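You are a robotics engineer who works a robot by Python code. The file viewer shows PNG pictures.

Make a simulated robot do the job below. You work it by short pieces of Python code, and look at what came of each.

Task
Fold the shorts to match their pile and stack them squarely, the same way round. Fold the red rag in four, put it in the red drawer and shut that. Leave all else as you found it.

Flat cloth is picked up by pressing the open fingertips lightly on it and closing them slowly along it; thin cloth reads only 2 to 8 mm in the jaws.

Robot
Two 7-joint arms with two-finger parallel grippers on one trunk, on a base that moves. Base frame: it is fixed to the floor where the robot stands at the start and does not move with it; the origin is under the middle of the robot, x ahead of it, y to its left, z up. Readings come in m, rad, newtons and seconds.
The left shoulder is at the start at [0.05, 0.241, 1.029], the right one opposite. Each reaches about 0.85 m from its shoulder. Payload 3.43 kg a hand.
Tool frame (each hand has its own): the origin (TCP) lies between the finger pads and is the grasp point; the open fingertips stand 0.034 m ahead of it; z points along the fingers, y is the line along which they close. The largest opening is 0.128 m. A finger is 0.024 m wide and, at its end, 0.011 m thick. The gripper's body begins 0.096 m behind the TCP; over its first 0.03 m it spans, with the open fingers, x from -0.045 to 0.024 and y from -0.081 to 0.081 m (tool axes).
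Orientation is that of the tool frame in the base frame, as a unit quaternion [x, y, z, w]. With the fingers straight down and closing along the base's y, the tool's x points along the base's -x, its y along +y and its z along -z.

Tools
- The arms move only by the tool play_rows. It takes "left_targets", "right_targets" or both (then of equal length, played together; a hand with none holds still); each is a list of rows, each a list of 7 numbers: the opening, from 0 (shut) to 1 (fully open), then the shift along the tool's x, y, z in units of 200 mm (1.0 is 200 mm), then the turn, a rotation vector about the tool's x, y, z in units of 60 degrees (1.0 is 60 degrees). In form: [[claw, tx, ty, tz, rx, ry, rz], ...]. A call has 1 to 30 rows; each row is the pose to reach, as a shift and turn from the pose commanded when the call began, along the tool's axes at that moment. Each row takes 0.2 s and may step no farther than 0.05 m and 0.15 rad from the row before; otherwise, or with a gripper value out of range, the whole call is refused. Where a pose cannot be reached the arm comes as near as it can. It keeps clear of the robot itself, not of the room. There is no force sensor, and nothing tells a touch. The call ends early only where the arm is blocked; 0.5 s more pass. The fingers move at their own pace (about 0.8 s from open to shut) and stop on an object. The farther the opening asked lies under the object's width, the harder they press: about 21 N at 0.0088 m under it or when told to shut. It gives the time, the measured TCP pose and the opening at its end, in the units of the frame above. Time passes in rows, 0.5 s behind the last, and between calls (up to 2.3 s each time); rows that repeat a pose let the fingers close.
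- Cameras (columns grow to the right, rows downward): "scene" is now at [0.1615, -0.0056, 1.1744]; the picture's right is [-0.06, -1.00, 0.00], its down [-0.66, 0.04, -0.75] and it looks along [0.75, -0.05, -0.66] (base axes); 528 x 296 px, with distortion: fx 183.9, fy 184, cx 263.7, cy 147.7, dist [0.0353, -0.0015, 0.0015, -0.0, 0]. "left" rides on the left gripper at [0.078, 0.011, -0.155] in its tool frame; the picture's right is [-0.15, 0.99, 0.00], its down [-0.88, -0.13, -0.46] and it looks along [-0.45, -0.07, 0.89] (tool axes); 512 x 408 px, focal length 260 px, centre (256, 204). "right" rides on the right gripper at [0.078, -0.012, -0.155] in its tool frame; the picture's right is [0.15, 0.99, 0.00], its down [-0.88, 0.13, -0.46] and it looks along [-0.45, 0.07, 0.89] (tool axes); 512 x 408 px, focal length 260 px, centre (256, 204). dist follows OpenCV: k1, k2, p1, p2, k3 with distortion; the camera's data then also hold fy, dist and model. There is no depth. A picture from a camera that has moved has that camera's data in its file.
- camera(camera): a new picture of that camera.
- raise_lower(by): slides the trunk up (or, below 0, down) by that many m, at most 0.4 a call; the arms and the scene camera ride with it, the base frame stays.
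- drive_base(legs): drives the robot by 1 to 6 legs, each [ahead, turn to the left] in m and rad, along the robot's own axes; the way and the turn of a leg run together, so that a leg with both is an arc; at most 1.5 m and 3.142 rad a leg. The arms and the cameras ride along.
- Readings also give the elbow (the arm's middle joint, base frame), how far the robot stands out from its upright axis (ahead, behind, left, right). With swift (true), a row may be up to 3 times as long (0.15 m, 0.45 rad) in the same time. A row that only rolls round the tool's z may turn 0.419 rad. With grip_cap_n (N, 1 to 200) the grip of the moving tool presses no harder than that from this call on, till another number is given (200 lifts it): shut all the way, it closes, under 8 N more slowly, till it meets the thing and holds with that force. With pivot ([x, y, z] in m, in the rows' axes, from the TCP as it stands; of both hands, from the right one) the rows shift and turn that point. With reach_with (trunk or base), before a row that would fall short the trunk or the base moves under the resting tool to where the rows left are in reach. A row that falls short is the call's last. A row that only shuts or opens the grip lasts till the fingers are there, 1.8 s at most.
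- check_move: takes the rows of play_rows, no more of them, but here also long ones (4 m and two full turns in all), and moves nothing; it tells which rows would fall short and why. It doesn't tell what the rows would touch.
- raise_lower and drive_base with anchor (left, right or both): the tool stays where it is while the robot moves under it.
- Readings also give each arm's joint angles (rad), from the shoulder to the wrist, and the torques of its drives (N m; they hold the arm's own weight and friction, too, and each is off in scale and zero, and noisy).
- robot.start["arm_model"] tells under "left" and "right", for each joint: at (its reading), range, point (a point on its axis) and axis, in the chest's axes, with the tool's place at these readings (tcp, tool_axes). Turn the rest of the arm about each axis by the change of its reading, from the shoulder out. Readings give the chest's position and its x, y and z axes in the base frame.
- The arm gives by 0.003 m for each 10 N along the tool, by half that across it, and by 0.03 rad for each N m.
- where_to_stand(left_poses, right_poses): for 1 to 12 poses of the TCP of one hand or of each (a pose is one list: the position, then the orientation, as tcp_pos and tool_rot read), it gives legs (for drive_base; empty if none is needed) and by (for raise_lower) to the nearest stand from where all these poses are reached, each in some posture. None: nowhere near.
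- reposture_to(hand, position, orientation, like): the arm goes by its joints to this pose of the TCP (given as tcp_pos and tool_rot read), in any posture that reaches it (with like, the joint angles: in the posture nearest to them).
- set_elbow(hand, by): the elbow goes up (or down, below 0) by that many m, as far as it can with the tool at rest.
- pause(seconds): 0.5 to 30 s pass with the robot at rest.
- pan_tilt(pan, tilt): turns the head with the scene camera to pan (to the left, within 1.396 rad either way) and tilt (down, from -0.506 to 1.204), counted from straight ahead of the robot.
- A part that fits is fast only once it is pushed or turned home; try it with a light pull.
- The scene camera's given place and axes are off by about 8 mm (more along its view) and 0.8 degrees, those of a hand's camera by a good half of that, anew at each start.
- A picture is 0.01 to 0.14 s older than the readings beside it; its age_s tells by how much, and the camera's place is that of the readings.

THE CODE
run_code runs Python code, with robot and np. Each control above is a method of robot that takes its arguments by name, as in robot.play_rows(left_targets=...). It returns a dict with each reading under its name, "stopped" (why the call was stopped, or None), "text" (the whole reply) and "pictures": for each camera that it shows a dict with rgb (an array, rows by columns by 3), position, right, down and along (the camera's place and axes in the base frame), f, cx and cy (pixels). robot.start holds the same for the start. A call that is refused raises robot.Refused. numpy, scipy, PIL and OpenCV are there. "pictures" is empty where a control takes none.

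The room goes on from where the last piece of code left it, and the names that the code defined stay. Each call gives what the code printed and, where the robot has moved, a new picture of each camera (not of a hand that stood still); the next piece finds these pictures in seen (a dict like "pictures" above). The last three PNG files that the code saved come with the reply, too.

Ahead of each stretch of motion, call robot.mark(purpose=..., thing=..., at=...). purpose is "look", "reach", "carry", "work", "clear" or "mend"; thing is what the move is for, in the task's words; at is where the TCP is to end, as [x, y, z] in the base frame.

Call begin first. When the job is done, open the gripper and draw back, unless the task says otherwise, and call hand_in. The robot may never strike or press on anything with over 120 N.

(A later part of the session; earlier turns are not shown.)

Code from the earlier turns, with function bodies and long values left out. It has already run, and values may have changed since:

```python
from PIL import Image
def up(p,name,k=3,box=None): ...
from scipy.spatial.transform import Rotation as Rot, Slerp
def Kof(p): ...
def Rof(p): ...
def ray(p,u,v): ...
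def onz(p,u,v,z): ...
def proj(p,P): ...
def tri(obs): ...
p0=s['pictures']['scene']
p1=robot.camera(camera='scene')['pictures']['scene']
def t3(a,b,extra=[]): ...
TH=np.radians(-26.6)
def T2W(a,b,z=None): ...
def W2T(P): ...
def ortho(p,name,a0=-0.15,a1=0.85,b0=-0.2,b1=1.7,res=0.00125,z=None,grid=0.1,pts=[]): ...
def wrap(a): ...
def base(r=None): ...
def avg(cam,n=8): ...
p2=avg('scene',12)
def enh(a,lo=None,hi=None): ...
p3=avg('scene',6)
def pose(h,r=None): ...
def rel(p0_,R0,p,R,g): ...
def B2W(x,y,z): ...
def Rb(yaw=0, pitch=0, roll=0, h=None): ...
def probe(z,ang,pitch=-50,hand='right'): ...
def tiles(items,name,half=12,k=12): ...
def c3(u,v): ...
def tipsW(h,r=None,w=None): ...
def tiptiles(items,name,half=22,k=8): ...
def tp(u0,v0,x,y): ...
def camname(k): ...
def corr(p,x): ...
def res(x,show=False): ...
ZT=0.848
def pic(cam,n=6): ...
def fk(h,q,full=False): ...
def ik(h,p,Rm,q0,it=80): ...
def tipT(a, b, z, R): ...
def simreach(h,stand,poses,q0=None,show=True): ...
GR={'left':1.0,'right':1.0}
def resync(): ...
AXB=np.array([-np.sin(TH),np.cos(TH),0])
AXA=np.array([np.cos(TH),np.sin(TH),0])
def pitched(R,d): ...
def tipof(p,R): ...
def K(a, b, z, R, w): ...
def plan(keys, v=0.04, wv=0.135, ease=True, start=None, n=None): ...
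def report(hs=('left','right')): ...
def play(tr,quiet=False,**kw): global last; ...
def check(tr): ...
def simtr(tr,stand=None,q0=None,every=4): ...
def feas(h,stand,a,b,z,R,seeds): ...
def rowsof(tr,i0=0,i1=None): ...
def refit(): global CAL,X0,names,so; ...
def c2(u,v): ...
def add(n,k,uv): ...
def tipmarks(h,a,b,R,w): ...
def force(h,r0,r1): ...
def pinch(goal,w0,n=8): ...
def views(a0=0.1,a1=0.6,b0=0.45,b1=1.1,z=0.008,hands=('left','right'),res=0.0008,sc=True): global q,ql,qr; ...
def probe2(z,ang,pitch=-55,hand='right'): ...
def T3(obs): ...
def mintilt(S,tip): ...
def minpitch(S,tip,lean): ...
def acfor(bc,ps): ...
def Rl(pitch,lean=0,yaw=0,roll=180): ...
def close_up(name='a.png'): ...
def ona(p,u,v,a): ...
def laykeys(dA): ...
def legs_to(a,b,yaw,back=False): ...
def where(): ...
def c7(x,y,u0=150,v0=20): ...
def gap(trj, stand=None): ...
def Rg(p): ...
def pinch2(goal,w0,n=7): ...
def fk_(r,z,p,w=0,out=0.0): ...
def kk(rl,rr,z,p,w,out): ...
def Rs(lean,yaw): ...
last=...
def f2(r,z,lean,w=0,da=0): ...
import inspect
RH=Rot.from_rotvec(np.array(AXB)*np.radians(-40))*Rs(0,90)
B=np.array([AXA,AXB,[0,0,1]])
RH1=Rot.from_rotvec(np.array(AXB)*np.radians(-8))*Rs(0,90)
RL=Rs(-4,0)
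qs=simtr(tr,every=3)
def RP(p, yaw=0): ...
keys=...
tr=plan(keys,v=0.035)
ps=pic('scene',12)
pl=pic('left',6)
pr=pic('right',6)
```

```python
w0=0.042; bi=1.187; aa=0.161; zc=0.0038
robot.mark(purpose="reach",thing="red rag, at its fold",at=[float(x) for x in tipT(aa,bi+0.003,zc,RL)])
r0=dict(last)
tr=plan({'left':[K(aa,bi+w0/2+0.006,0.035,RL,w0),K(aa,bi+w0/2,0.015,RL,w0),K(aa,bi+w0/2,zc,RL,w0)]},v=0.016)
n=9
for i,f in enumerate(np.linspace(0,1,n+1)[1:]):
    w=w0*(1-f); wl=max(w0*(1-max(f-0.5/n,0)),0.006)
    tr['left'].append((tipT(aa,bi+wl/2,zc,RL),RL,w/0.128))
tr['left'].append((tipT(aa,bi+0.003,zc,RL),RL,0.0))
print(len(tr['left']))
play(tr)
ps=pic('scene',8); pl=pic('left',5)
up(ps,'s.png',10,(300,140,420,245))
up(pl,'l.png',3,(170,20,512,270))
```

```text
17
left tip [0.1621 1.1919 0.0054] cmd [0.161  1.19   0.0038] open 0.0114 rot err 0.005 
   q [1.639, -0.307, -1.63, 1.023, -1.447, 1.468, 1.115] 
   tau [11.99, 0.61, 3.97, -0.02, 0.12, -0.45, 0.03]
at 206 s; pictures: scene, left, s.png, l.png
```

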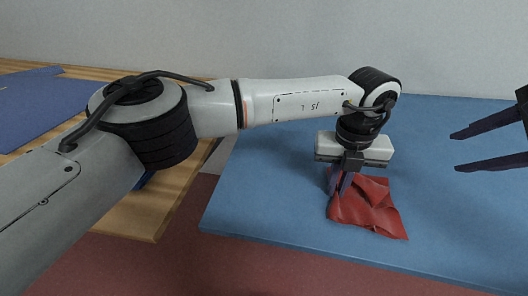

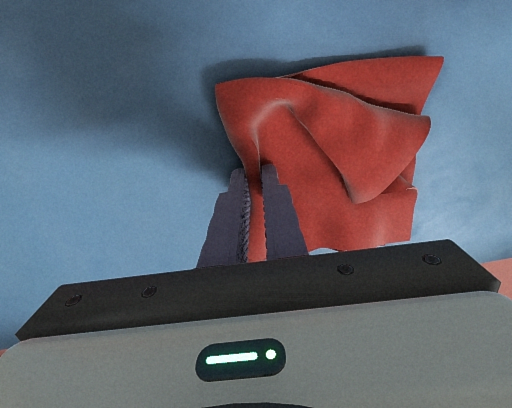

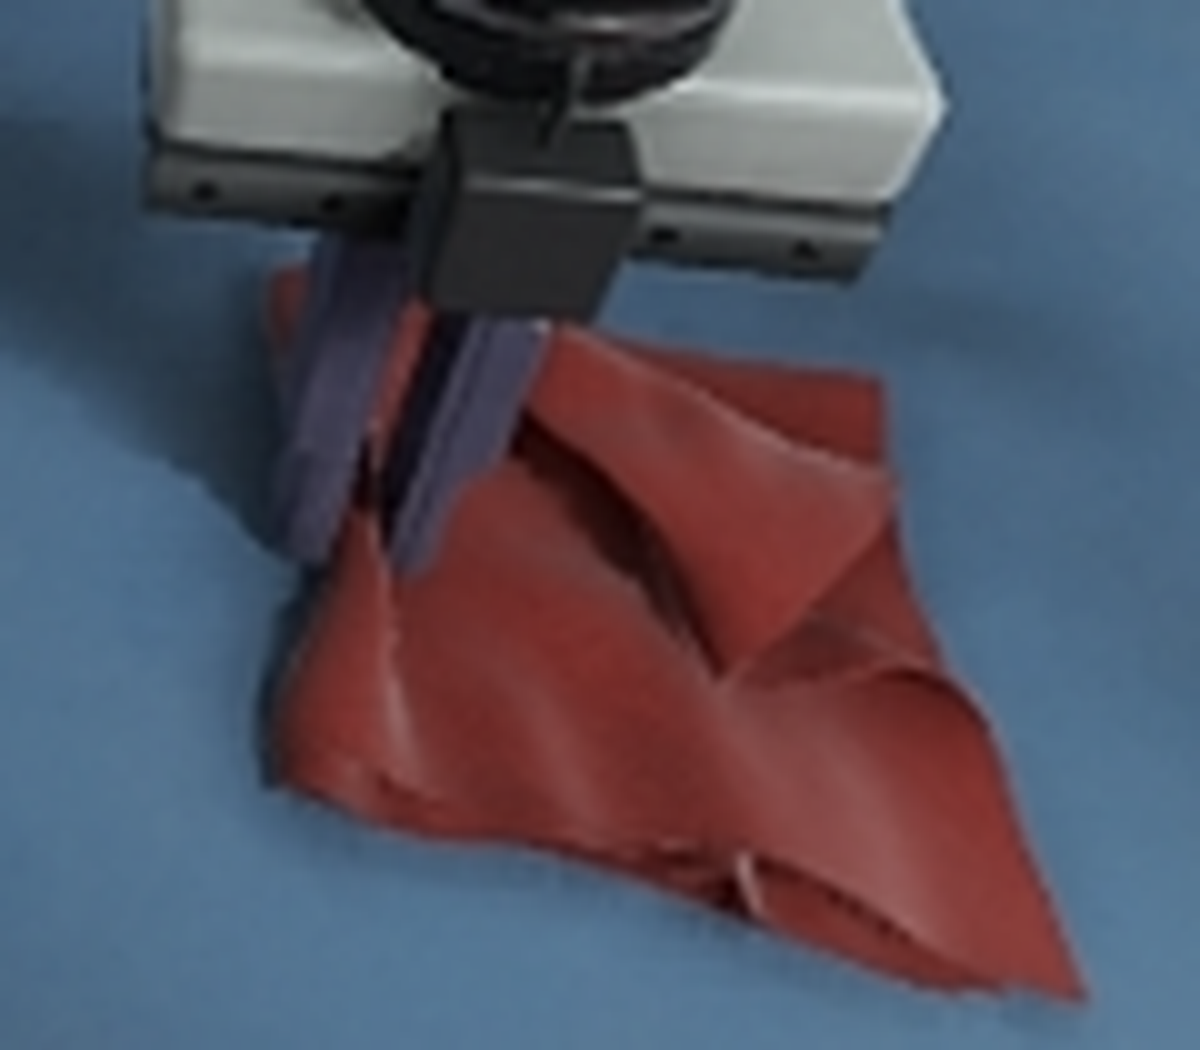

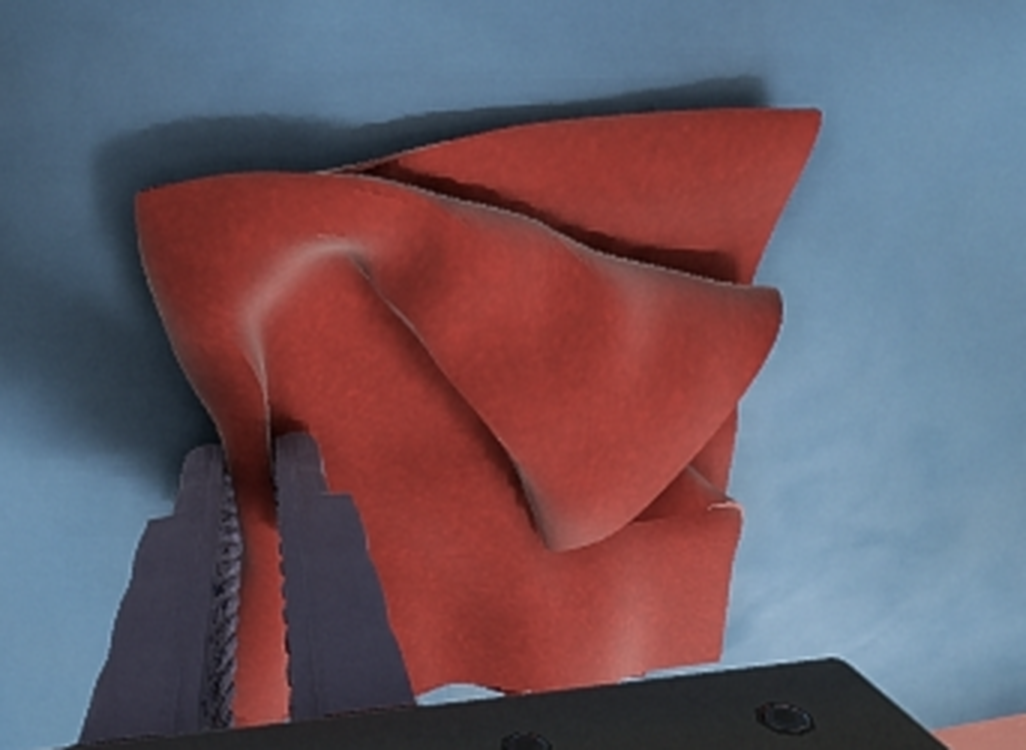

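```python
RC=Rs(0,-10)
robot.mark(purpose="carry",thing="red rag",at=[float(x) for x in tipT(0.14,1.41,0.18,RC)])
tr=plan({'left':[K(0.161,1.190,0.02,RL,0),K(0.160,1.195,0.07,Rs(-3,0),0),K(0.156,1.23,0.14,Rs(-1,-1),0),K(0.148,1.32,0.175,Rs(0,-5),0),K(0.14,1.41,0.18,RC,0)]},v=0.028)
print(len(tr['left'])); check(tr)
play(tr)
ps=pic('scene',8); pl=pic('left',5)
up(ps,'s.png',6,(130,20,330,220))
up(pl,'l.png',3,(100,40,440,300))
```

```text
14
14 rows: left hand would fall short: row 2, 3, 4 (row 2: the arm would meet the robot's body; short by 0.02 m and 0.0 rad; another posture of the arm reaches the last pose; with reach_with the robot looks for a place from which the rows are in reach)
PROBLEM None clock: 206.6
left_tcp_pos: [1.2651, 0.8027, 0.895]
left_tool_rot: [0.968, -0.248, -0.007, 0.036]
left_opening: 0.011
left_joint angles: [1.653, -0.305, -1.621, 1.026, -1.438, 1.48, 1.117]
left_joint torques: [13.15, -0.1, 4.76, -0.5, 0.18, -0.1, 0.02]
left_elbow: [1.267, 1.119, 1.135]
left hand out of reach, approached as far as the arm can: row 2 (row 2: the arm would meet the robot's body; short by 0.02 m and 0.0 rad)
right_tcp_pos: [1.2056, 0.5705, 0.9975]
right_tool_rot: [0.821, 0.508, 0.137, 0.222]
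right_opening: 0.06
right_joint angles: [1.648, 1.545, -1.326, 2.161, -1.761, 1.463, -0.789]
right_joint torques: [7.62, -0.62, 6.08, -1.64, -0.41, -0.24, 0.08]
right_elbow: [0.822, 0.543, 1.119]
left joints allow a turn about the tool's z of: [4.014, 0.0]
trunk travel left (down, up): [-0.282, 0.119]
robot x, y, heading: [0.903, 1.092, -0.288]
stands out: [0.53, 0.28, 0.3, 0.61]
chest position: [0.9056, 1.0927, 1.1123]
chest axes: [[0.9581, -0.2865, 0.0], [0.2865, 0.9581, 0.0], [0.0, 0.0, 1.0]]
head pan, tilt: [0.0, 0.759]
at 207 s; pictures: scene, left, s.png, l.png
```

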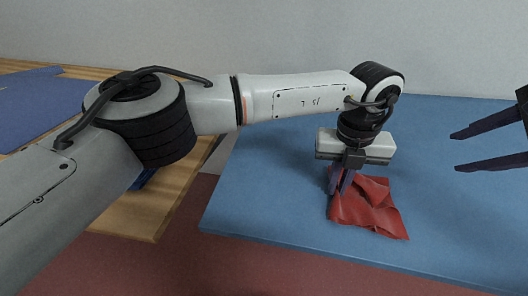

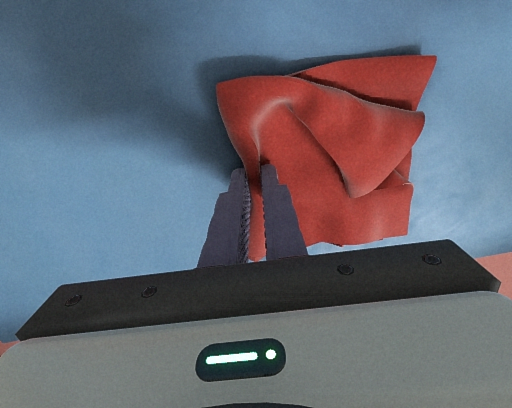

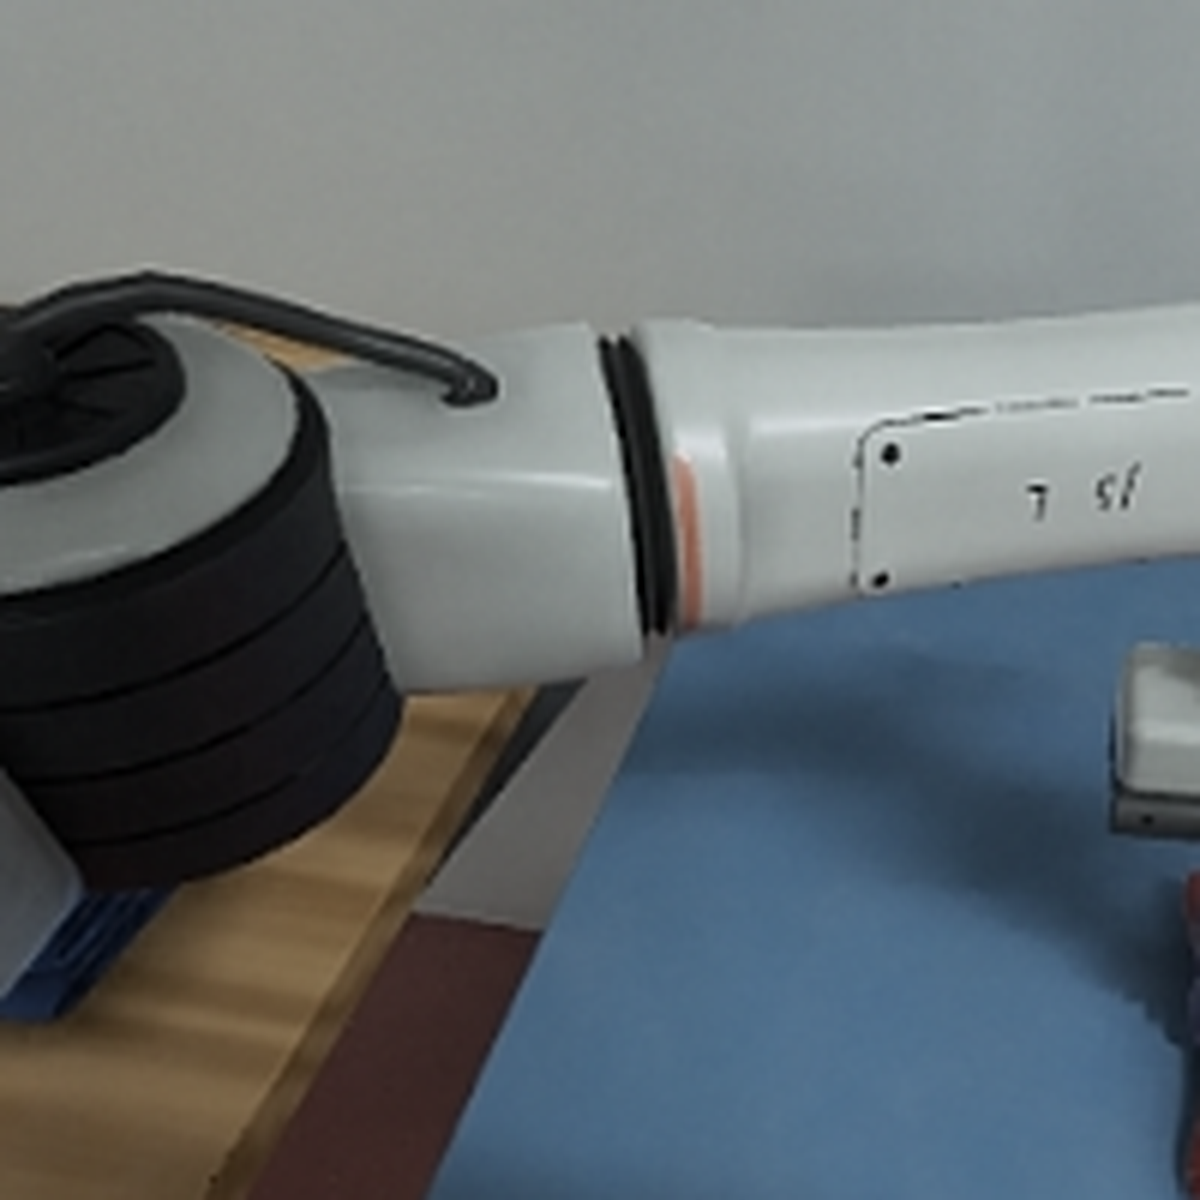

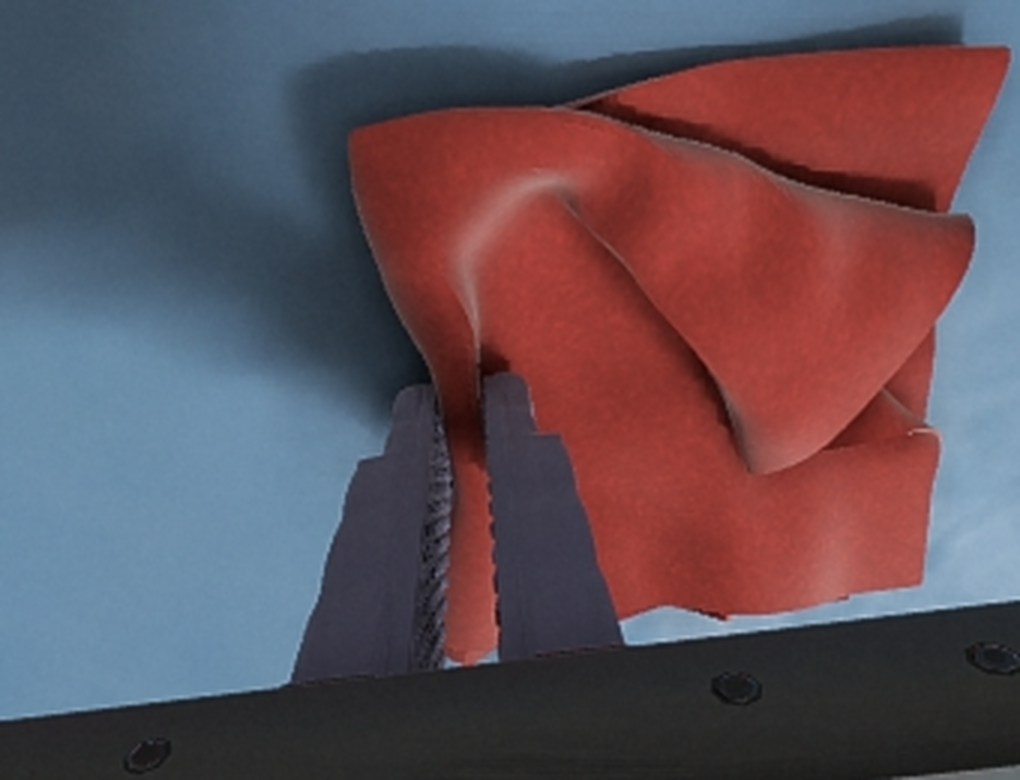

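```python
def ok(tr):
    N=len(next(iter(tr.values())))
    import io,contextlib
    s=io.StringIO()
    with contextlib.redirect_stdout(s): check(tr)
    print(s.getvalue().strip()); return 'every row is in reach' in s.getvalue()
resync()
GR['left']=0.0
report(('left',))
tr=plan({'left':[K(0.160,1.208,0.032,Rs(-7,0),0),K(0.158,1.24,0.085,Rs(-7,-1),0),K(0.154,1.29,0.145,Rs(-4,-3),0),K(0.147,1.35,0.175,Rs(-1,-6),0),K(0.14,1.41,0.18,RC,0)]},v=0.028)
print([round(float(t[2]),3) for t in tr['left']])
if ok(tr):
    play(tr)
    ps=pic('scene',8); pl=pic('left',5)
    up(ps,'s.png',6,(130,20,330,220))
    up(pl,'l.png',3,(100,40,440,300))
```

```text
left tip [0.1614 1.1919 0.0131] cmd [0.1614 1.1919 0.0131] open 0.011 rot err 0.000 
   q [1.653, -0.305, -1.621, 1.026, -1.438, 1.48, 1.117] 
   tau [13.15, -0.1, 4.76, -0.5, 0.18, -0.1, 0.02]
[0.0, 0.0, 0.0, 0.0, 0.0, 0.0, 0.0, 0.0, 0.0, 0.0, 0.0, 0.0, 0.0]
13 rows: every row is in reach
left tip [0.1394 1.4091 0.1813] cmd [0.14 1.41 0.18] open 0.0108 rot err 0.006 
   q [1.96, 0.281, -1.491, 1.466, -1.213, 1.794, 0.857] 
   tau [13.66, 0.46, 4.68, -1.48, -0.03, 0.02, -0.02]
at 210 s; pictures: scene, left, s.png, l.png
```

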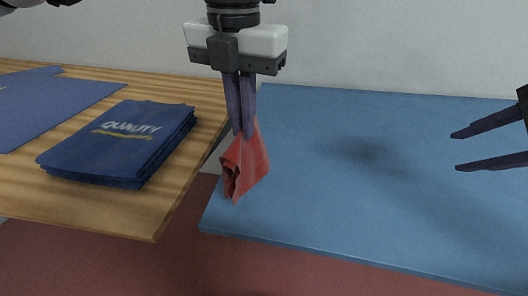

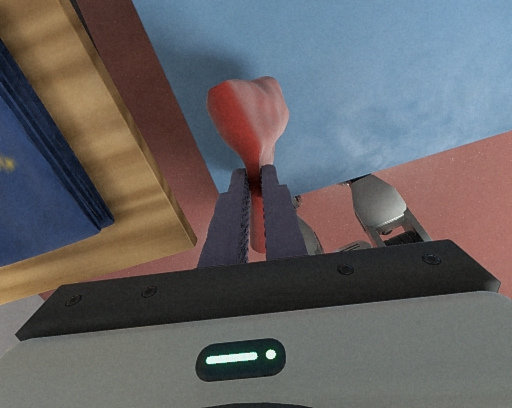

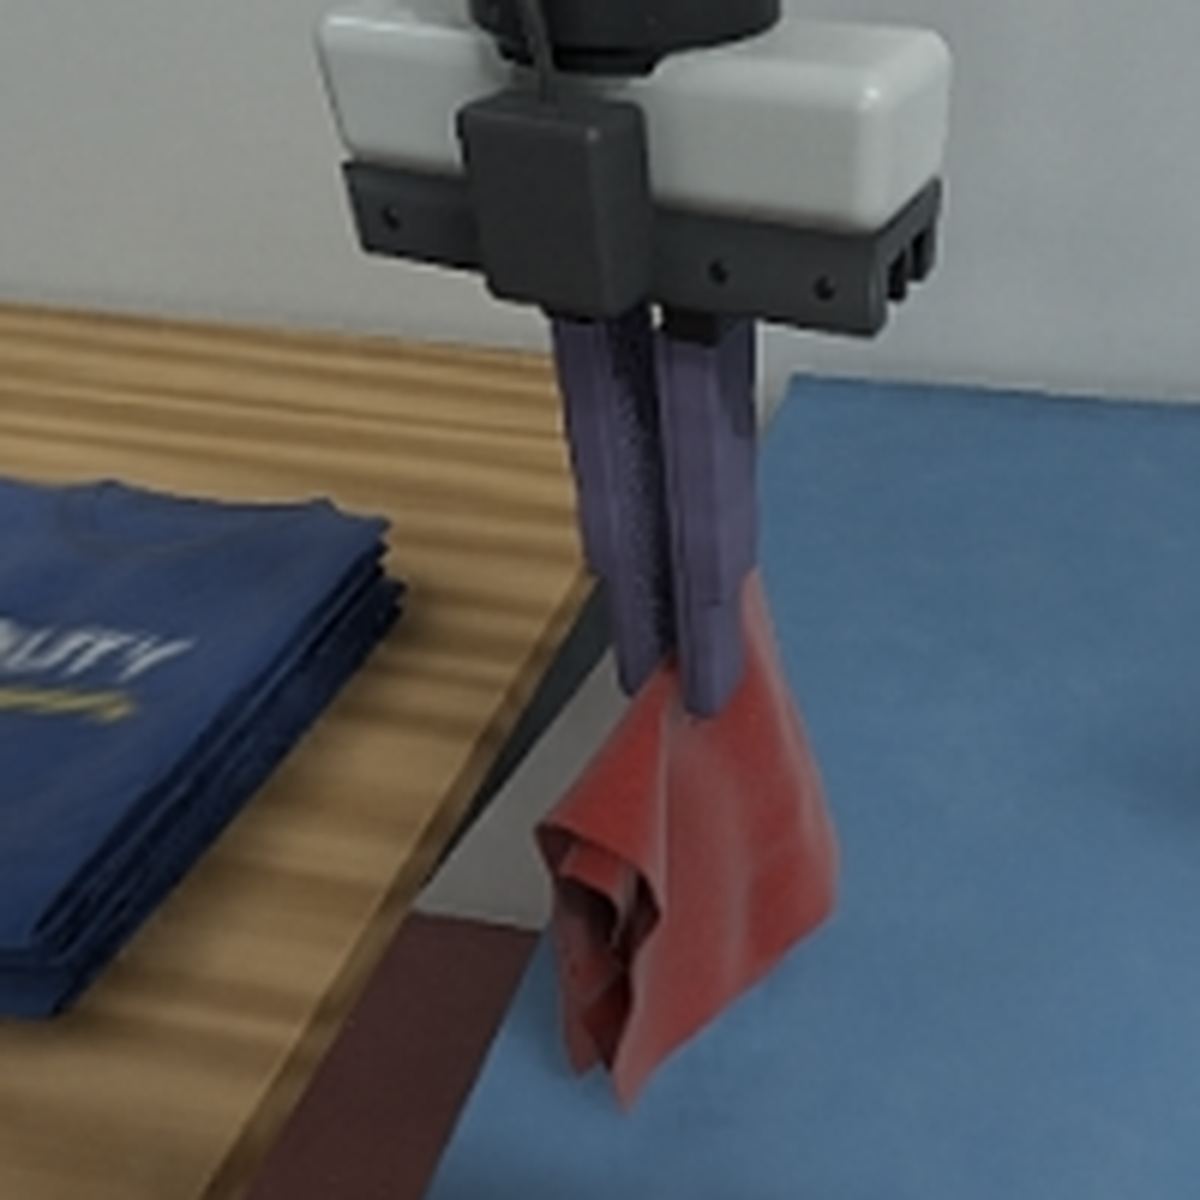

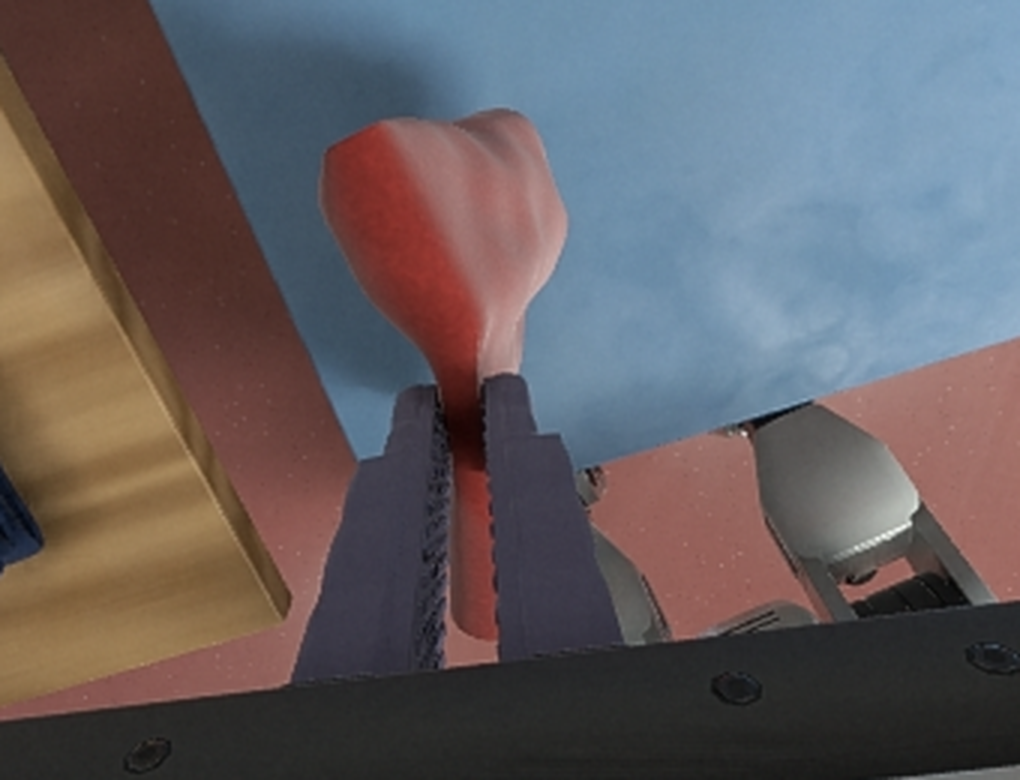

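```python
ps=pic('scene',14)
up(ps,'s.png',12,(205,110,285,215))
# corners on the vertical plane of the ridge
def onplane(p,u,v,P0,nrm):
    import cv2
    Km=np.array([[p['f'],0,p['cx']],[0,p.get('fy',p['f']),p['cy']],[0,0,1.]])
    xy=cv2.undistortPoints(np.array([[[u,v]]],float),Km,np.array(p.get('dist',[0]*5),float))[0,0]
    d=np.array(p['along'])+xy[0]*np.array(p['right'])+xy[1]*np.array(p['down'])
    C=np.array(p['position']); t=((P0-C)@nrm)/(d@nrm); return C+t*d
P0=T2W(0.14,1.41,ZT+0.18) if T2W(0,0,0)[2]<0.5 else T2W(0.14,1.41,0.18)
print(P0, T2W(0,0,0), W2T(P0))
ny=RC.as_matrix()[:,1]
for nm,(u,v) in {'near low':(234,205.5),'far low':(269,171),'near top':(220,157.5)}.items():
    print(nm,np.round(W2T(onplane(ps,u,v,P0,ny)),3))
print(where())
am=robot.start['arm_model']
print([ (np.round(j['range'],2).tolist()) for j in (am['right']['joints'] if isinstance(am['right'],dict) and 'joints' in am['right'] else [])])
print(am['right'] if len(str(am['right']))<2500 else list(am['right'].keys()))
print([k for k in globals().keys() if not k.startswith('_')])
```

```text
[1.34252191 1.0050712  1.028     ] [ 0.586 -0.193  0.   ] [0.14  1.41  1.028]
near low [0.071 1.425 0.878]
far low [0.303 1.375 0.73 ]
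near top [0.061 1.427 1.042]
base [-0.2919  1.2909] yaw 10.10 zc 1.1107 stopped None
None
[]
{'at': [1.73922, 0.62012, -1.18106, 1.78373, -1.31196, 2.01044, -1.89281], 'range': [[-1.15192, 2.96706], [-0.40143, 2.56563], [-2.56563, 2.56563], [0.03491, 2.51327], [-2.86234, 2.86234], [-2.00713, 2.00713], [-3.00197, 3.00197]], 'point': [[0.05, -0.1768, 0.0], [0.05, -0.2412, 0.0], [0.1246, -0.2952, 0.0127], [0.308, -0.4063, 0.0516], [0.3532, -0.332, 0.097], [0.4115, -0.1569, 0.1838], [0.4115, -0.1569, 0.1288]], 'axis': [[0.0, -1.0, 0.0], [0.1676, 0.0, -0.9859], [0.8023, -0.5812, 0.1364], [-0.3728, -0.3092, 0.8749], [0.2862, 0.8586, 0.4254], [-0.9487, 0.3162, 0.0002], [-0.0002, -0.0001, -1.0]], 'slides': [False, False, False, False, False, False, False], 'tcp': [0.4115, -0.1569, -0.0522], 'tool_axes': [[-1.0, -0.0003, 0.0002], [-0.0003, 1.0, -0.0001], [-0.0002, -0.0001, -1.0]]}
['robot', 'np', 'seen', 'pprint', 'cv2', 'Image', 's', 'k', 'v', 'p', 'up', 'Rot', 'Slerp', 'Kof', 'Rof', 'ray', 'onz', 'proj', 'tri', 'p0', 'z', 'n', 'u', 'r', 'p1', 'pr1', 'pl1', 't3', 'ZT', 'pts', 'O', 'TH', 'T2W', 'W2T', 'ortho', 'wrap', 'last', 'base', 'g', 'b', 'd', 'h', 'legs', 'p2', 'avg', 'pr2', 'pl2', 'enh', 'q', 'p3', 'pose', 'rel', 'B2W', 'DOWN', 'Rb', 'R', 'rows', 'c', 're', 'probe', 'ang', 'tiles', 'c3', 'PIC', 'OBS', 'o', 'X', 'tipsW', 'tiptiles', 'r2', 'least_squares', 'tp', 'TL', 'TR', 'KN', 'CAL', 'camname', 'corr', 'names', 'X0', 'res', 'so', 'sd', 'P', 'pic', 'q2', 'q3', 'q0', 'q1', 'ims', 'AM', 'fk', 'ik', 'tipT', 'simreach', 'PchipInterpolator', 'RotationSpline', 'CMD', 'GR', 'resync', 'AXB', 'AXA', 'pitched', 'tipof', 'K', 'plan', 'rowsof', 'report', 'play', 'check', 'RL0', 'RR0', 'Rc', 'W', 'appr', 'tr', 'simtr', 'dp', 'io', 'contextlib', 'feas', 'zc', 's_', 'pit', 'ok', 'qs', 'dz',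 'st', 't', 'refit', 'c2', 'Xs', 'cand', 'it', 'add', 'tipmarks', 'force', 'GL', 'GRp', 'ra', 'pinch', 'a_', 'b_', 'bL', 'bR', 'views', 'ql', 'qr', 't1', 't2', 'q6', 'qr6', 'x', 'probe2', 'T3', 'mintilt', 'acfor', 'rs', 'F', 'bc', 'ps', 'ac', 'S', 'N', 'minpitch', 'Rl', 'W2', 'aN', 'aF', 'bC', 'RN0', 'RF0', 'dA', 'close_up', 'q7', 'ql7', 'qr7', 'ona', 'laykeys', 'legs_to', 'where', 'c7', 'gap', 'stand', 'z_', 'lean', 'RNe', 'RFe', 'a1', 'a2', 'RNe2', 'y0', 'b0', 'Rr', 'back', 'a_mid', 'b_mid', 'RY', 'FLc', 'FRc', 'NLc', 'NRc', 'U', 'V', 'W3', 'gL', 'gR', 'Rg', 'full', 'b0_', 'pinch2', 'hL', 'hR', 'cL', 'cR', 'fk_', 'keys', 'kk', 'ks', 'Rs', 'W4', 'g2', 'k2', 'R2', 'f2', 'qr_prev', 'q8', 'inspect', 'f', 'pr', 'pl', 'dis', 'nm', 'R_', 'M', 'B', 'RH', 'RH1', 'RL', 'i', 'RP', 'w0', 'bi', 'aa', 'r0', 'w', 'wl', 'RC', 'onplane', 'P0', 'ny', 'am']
at 210 s; pictures: s.png
```

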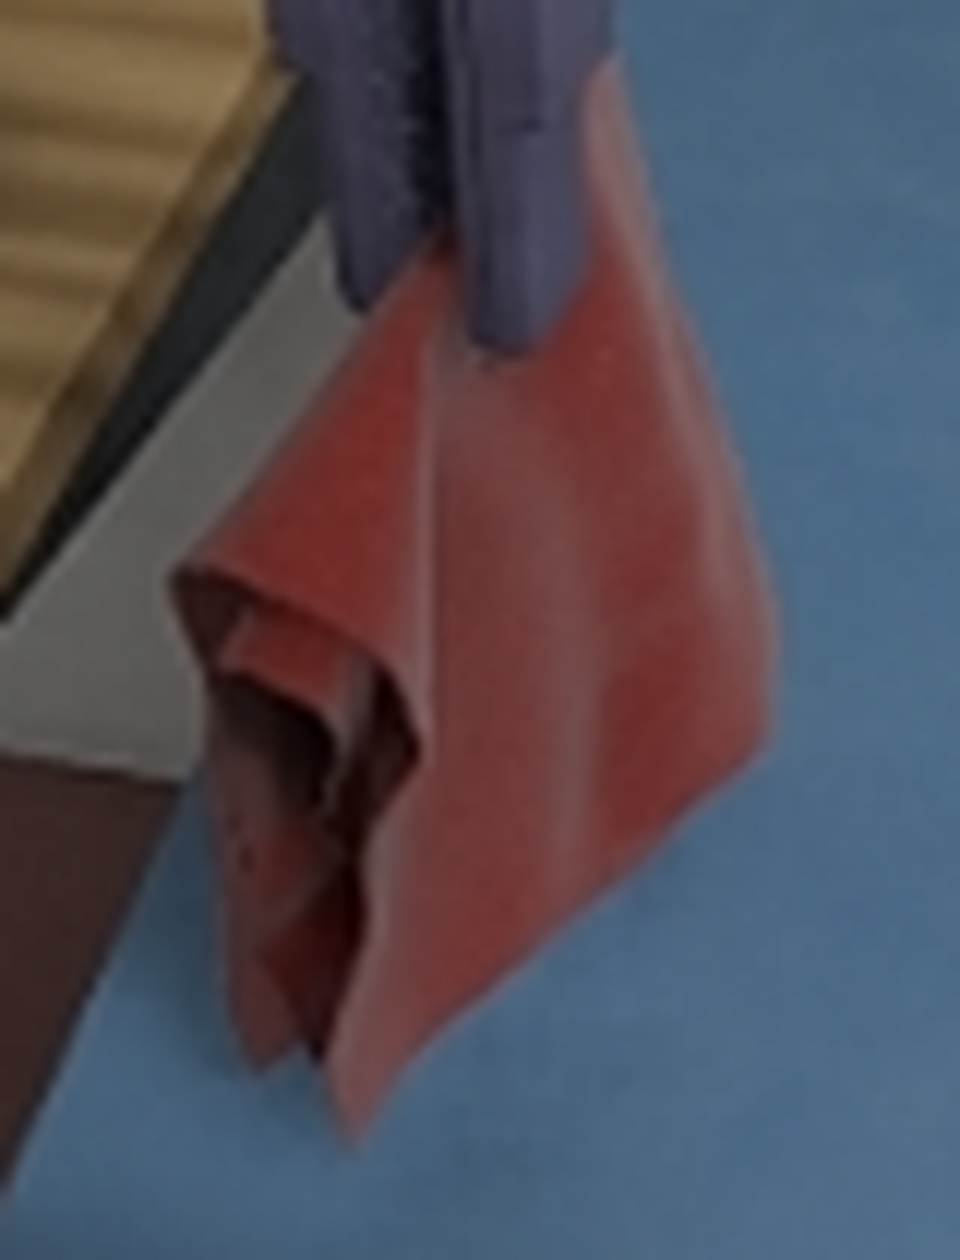

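```python
import cv2
acc=[]
for i in range(24):
    acc.append(robot.camera(camera='scene')['pictures']['scene']['rgb'].astype(float))
m=np.mean(acc,0)[140:212,212:262]
m=np.clip((m/170.)**0.7,0,1)*255
big=cv2.resize(m.astype(np.float32),None,fx=16,fy=16,interpolation=cv2.INTER_LANCZOS4)
bl=cv2.GaussianBlur(big,(0,0),14); big=np.clip(big+1.0*(big-bl),0,255)
Image.fromarray(big.astype(np.uint8)).save('s.png')
r=robot.camera(camera='scene'); print(r['pictures']['scene']['position'])
```

```text
[1.059  1.0467 1.2533]
at 210 s; pictures: s.png
```

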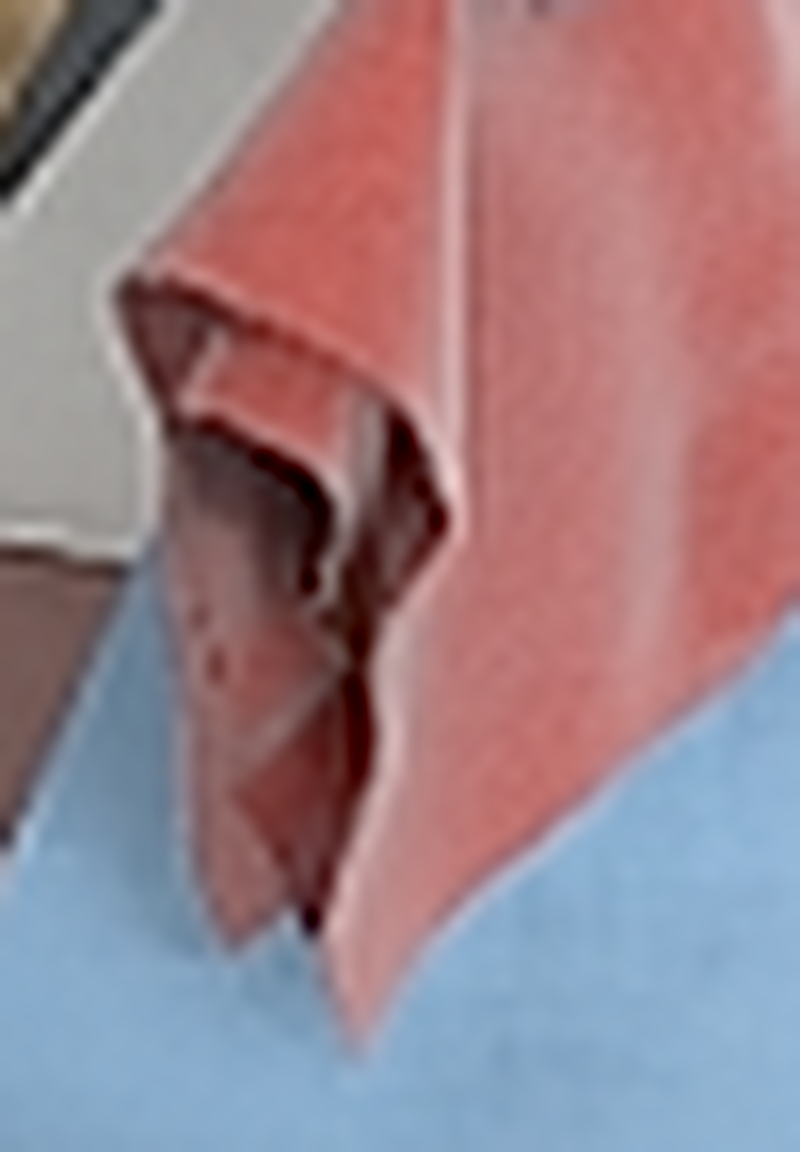

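```python
def chain(h,stand,poses,q0):
    C=T2W(stand[0],stand[1],stand[3]); Rc_=Rot.from_euler('z',TH+np.radians(stand[2]))
    out=[]; q=np.array(q0)
    for (a,b,z,R) in poses:
        p=tipT(a,b,z,R)
        res_=ik(h,Rc_.inv().apply(p-C),(Rc_.inv()*R).as_matrix(),q)
        q=res_[0]; out.append((np.round(q,2),round(float(res_[1]),3)))
    return out
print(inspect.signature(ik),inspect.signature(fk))
qL=last['left_joint angles']; qR=last['right_joint angles']
zh=0.755-ZT
for stand in [(-0.68,0.25,0,1.11),(-0.72,0.25,0,1.11),(-0.72,0.33,0,1.11),(-0.76,0.25,0,1.11)]:
    print('STAND',stand)
    st={'right':(tipT(stand[0]+0.46,stand[1]-0.42,0.12,RP(30,-10)),RP(30,-10),0.4),'left':(tipT(stand[0]+0.446,stand[1]+0.04,0.18,Rs(0,-20)),Rs(0,-20),0)}
    try:
        o=chain('right',stand,[(stand[0]+0.46,stand[1]-0.42,0.12,RP(30,-10)),(-0.18,0.05,0.05,RP(45)),(-0.10,0.248,zh+0.04,RP(60)),(-0.016,0.248,zh-0.008,RP(60)),(-0.15,0.248,zh-0.008,RP(60)),(-0.28,0.248,zh-0.008,RP(60))],qR)
        for x in o[2:]: print(' r',x)
        o=chain('left',stand,[(stand[0]+0.446,stand[1]+0.04,0.18,Rs(0,-20)),(-0.14,0.19,0.03,Rs(0,0)),(-0.14,0.25,-0.06,Rs(-10,0)),(-0.14,0.32,-0.135,Rs(-10,0))],qL)
        for x in o: print(' l',x)
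    except Exception as e:
        print(e); break
```

```text
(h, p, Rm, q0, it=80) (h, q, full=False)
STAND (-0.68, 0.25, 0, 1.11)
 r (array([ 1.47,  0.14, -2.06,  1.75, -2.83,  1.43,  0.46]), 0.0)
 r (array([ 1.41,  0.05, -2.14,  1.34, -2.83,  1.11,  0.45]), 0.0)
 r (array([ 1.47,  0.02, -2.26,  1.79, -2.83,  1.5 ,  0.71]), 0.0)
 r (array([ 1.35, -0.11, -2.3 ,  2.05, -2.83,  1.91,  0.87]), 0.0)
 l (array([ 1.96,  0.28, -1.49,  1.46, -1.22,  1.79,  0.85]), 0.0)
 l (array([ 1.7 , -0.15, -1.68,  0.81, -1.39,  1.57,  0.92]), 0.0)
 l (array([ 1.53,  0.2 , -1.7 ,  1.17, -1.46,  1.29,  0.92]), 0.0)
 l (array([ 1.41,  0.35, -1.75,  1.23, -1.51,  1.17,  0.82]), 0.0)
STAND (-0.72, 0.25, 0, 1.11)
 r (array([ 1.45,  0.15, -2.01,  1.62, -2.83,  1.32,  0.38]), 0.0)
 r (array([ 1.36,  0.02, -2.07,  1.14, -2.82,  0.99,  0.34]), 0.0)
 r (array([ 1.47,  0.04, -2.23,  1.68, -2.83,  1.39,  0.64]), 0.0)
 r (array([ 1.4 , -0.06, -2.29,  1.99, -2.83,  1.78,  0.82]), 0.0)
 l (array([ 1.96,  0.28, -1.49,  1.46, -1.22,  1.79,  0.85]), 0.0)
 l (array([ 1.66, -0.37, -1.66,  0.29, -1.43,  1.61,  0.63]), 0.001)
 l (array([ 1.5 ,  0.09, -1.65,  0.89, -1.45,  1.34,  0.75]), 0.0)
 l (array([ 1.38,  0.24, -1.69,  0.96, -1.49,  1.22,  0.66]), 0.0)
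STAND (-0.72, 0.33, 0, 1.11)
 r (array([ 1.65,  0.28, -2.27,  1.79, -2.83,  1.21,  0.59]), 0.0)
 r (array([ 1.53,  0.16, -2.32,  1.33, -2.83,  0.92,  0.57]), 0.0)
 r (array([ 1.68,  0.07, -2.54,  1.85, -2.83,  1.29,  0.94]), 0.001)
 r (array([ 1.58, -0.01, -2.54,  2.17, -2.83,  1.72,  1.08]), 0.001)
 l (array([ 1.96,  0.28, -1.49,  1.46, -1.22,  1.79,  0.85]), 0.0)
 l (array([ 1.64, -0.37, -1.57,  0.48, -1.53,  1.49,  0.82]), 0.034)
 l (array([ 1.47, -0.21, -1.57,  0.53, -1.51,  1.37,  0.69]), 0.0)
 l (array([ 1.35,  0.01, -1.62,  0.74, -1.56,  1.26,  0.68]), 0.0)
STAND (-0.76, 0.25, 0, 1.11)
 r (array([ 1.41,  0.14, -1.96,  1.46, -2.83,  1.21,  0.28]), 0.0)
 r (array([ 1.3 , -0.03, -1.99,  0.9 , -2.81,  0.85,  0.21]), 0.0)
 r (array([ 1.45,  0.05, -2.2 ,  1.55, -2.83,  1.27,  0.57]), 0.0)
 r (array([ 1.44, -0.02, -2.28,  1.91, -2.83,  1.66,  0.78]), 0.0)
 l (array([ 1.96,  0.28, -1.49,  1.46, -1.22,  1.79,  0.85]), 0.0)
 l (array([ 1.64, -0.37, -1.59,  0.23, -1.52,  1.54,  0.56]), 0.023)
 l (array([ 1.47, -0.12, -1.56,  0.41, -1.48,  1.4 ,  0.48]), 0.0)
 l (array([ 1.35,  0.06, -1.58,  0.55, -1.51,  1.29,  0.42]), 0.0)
at 210 s; pictures: none, as the robot has not moved
```

```python
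def rel2T(stand,ah,lf):
    c,s=np.cos(np.radians(stand[2])),np.sin(np.radians(stand[2])); return stand[0]+c*ah-s*lf, stand[1]+s*ah+c*lf
for stand in [(-0.64,0.42,-20,1.11),(-0.60,0.50,-30,1.11),(-0.60,0.50,-30,1.05),(-0.56,0.56,-40,1.11)]:
  for pit in (55,):
    print('STAND',stand,pit)
    y=stand[2]
    o=chain('right',stand,[(*rel2T(stand,0.456,-0.417),0.12,RP(30,y-10)),(-0.18,0.05,0.05,RP(45,y/2)),(-0.10,0.248,zh+0.04,RP(pit)),(-0.016,0.248,zh-0.008,RP(pit)),(-0.15,0.248,zh-0.008,RP(pit)),(-0.28,0.248,zh-0.008,RP(pit))],qR)
    for x in o[2:]: print(' r',x)
    o=chain('left',stand,[(*rel2T(stand,0.446,0.04),0.18,Rs(0,y-20)),(-0.14,0.19,0.03,Rs(0,0)),(-0.14,0.25,-0.06,Rs(-10,0)),(-0.14,0.32,-0.135,Rs(-10,0))],qL)
    for x in o[1:]: print(' l',x)
    print(legs_to(*stand[:3]))
for nm in ['p0','p1','p2','p3']:
    P_=globals()[nm]
    if isinstance(P_,dict): print(nm,np.round(W2T(np.array(P_['position'])),2),np.round(B@np.array(P_['along']),2))
Image.fromarray(np.vstack([np.hstack([np.clip(p0['rgb'],0,255),np.clip(p1['rgb'],0,255)]),np.hstack([np.clip(p2['rgb'],0,255),np.clip(p3['rgb'],0,255)])]).astype(np.uint8)).resize((1584,888)).save('old.png')
```

```text
STAND (-0.64, 0.42, -20, 1.11) 55
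 r (array([ 1.71,  0.19, -2.27,  1.87, -2.83,  1.01,  0.48]), 0.0)
 r (array([ 1.56,  0.05, -2.29,  1.41, -2.82,  0.76,  0.42]), 0.0)
 r (array([ 1.8 , -0.05, -2.54,  1.94, -2.83,  1.09,  0.87]), 0.012)
 r (array([ 1.72, -0.09, -2.54,  2.31, -2.83,  1.53,  0.99]), 0.022)
 l (array([ 1.71, -0.12, -1.7 ,  0.81, -1.37,  1.56,  1.24]), 0.0)
 l (array([ 1.57,  0.27, -1.75,  1.35, -1.5 ,  1.22,  1.38]), 0.0)
 l (array([ 1.47,  0.46, -1.84,  1.5 , -1.62,  1.08,  1.37]), 0.0)
[[0, -2.1272685833031515], [0.9379085788650258, 0], [0, 1.6019451518737942]]
STAND (-0.6, 0.5, -30, 1.11) 55
 r (array([ 1.27,  0.48, -1.73,  1.88, -2.83,  0.94, -0.24]), 0.007)
 r (array([ 1.26,  0.25, -1.8 ,  1.42, -2.83,  0.7 , -0.22]), 0.004)
 r (array([ 0.3 ,  0.38, -0.75,  1.95, -2.83,  0.97, -1.26]), 0.024)
 r (array([-0.55, -0.37, -0.1 ,  2.34, -2.83,  1.06, -2.41]), 0.005)
 l (array([ 1.71, -0.11, -1.71,  0.81, -1.36,  1.55,  1.4 ]), 0.0)
 l (array([ 1.59,  0.29, -1.78,  1.41, -1.53,  1.2 ,  1.61]), 0.0)
 l (array([ 1.5 ,  0.47, -1.89,  1.6 , -1.67,  1.05,  1.66]), 0.0)
[[0, -2.118486980852094], [0.8488097154620904, 0], [0, 1.4186306242233035]]
STAND (-0.6, 0.5, -30, 1.05) 55
 r (array([ 1.26,  0.51, -1.57,  1.97, -2.75,  1.05, -0.37]), 0.0)
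 r (array([ 1.23,  0.3 , -1.59,  1.55, -2.75,  0.83, -0.43]), 0.0)
 r (array([ 1.18,  0.6 , -1.63,  2.08, -2.83,  1.04, -0.32]), 0.011)
 r (array([-0.47, -0.37, -0.11,  2.48, -2.83,  1.26, -2.33]), 0.016)
 l (array([ 1.81, -0.14, -1.69,  0.73, -1.3 ,  1.65,  1.36]), 0.0)
 l (array([ 1.7 ,  0.3 , -1.74,  1.43, -1.44,  1.29,  1.6 ]), 0.0)
 l (array([ 1.6 ,  0.5 , -1.84,  1.67, -1.59,  1.14,  1.66]), 0.0)
[[0, -2.118486980852094], [0.8488097154620904, 0], [0, 1.4186306242233035]]
STAND (-0.56, 0.56, -40, 1.11) 55
 r (array([ 1.14,  0.5 , -1.59,  1.84, -2.79,  0.79, -0.52]), 0.0)
 r (array([ 1.12,  0.24, -1.62,  1.38, -2.76,  0.6 , -0.58]), 0.0)
 r (array([ 0.3 ,  0.36, -0.77,  1.92, -2.83,  0.92, -1.36]), 0.001)
 r (array([-0.1 ,  0.64, -0.59,  2.29, -2.83,  0.84, -1.38]), 0.0)
 l (array([ 1.72, -0.04, -1.73,  0.86, -1.36,  1.54,  1.56]), 0.0)
 l (array([ 1.62,  0.34, -1.81,  1.48, -1.56,  1.18,  1.81]), 0.0)
 l (array([ 1.52,  0.51, -1.93,  1.69, -1.73,  1.04,  1.9 ]), 0.0)
[[0, -2.0985826310140667], [0.7785373959061931, 0], [0, 1.2241933491858425]]
p0 [-0.46 -0.02  1.17] [ 0.69  0.29 -0.66]
p1 [-0.47  0.    1.36] [ 0.63  0.49 -0.6 ]
p2 [-0.27  0.76  1.35] [ 0.73  0.02 -0.68]
p3 [-0.3   0.76  1.32] [ 0.36  0.01 -0.93]
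at 210 s; pictures: old.png
```

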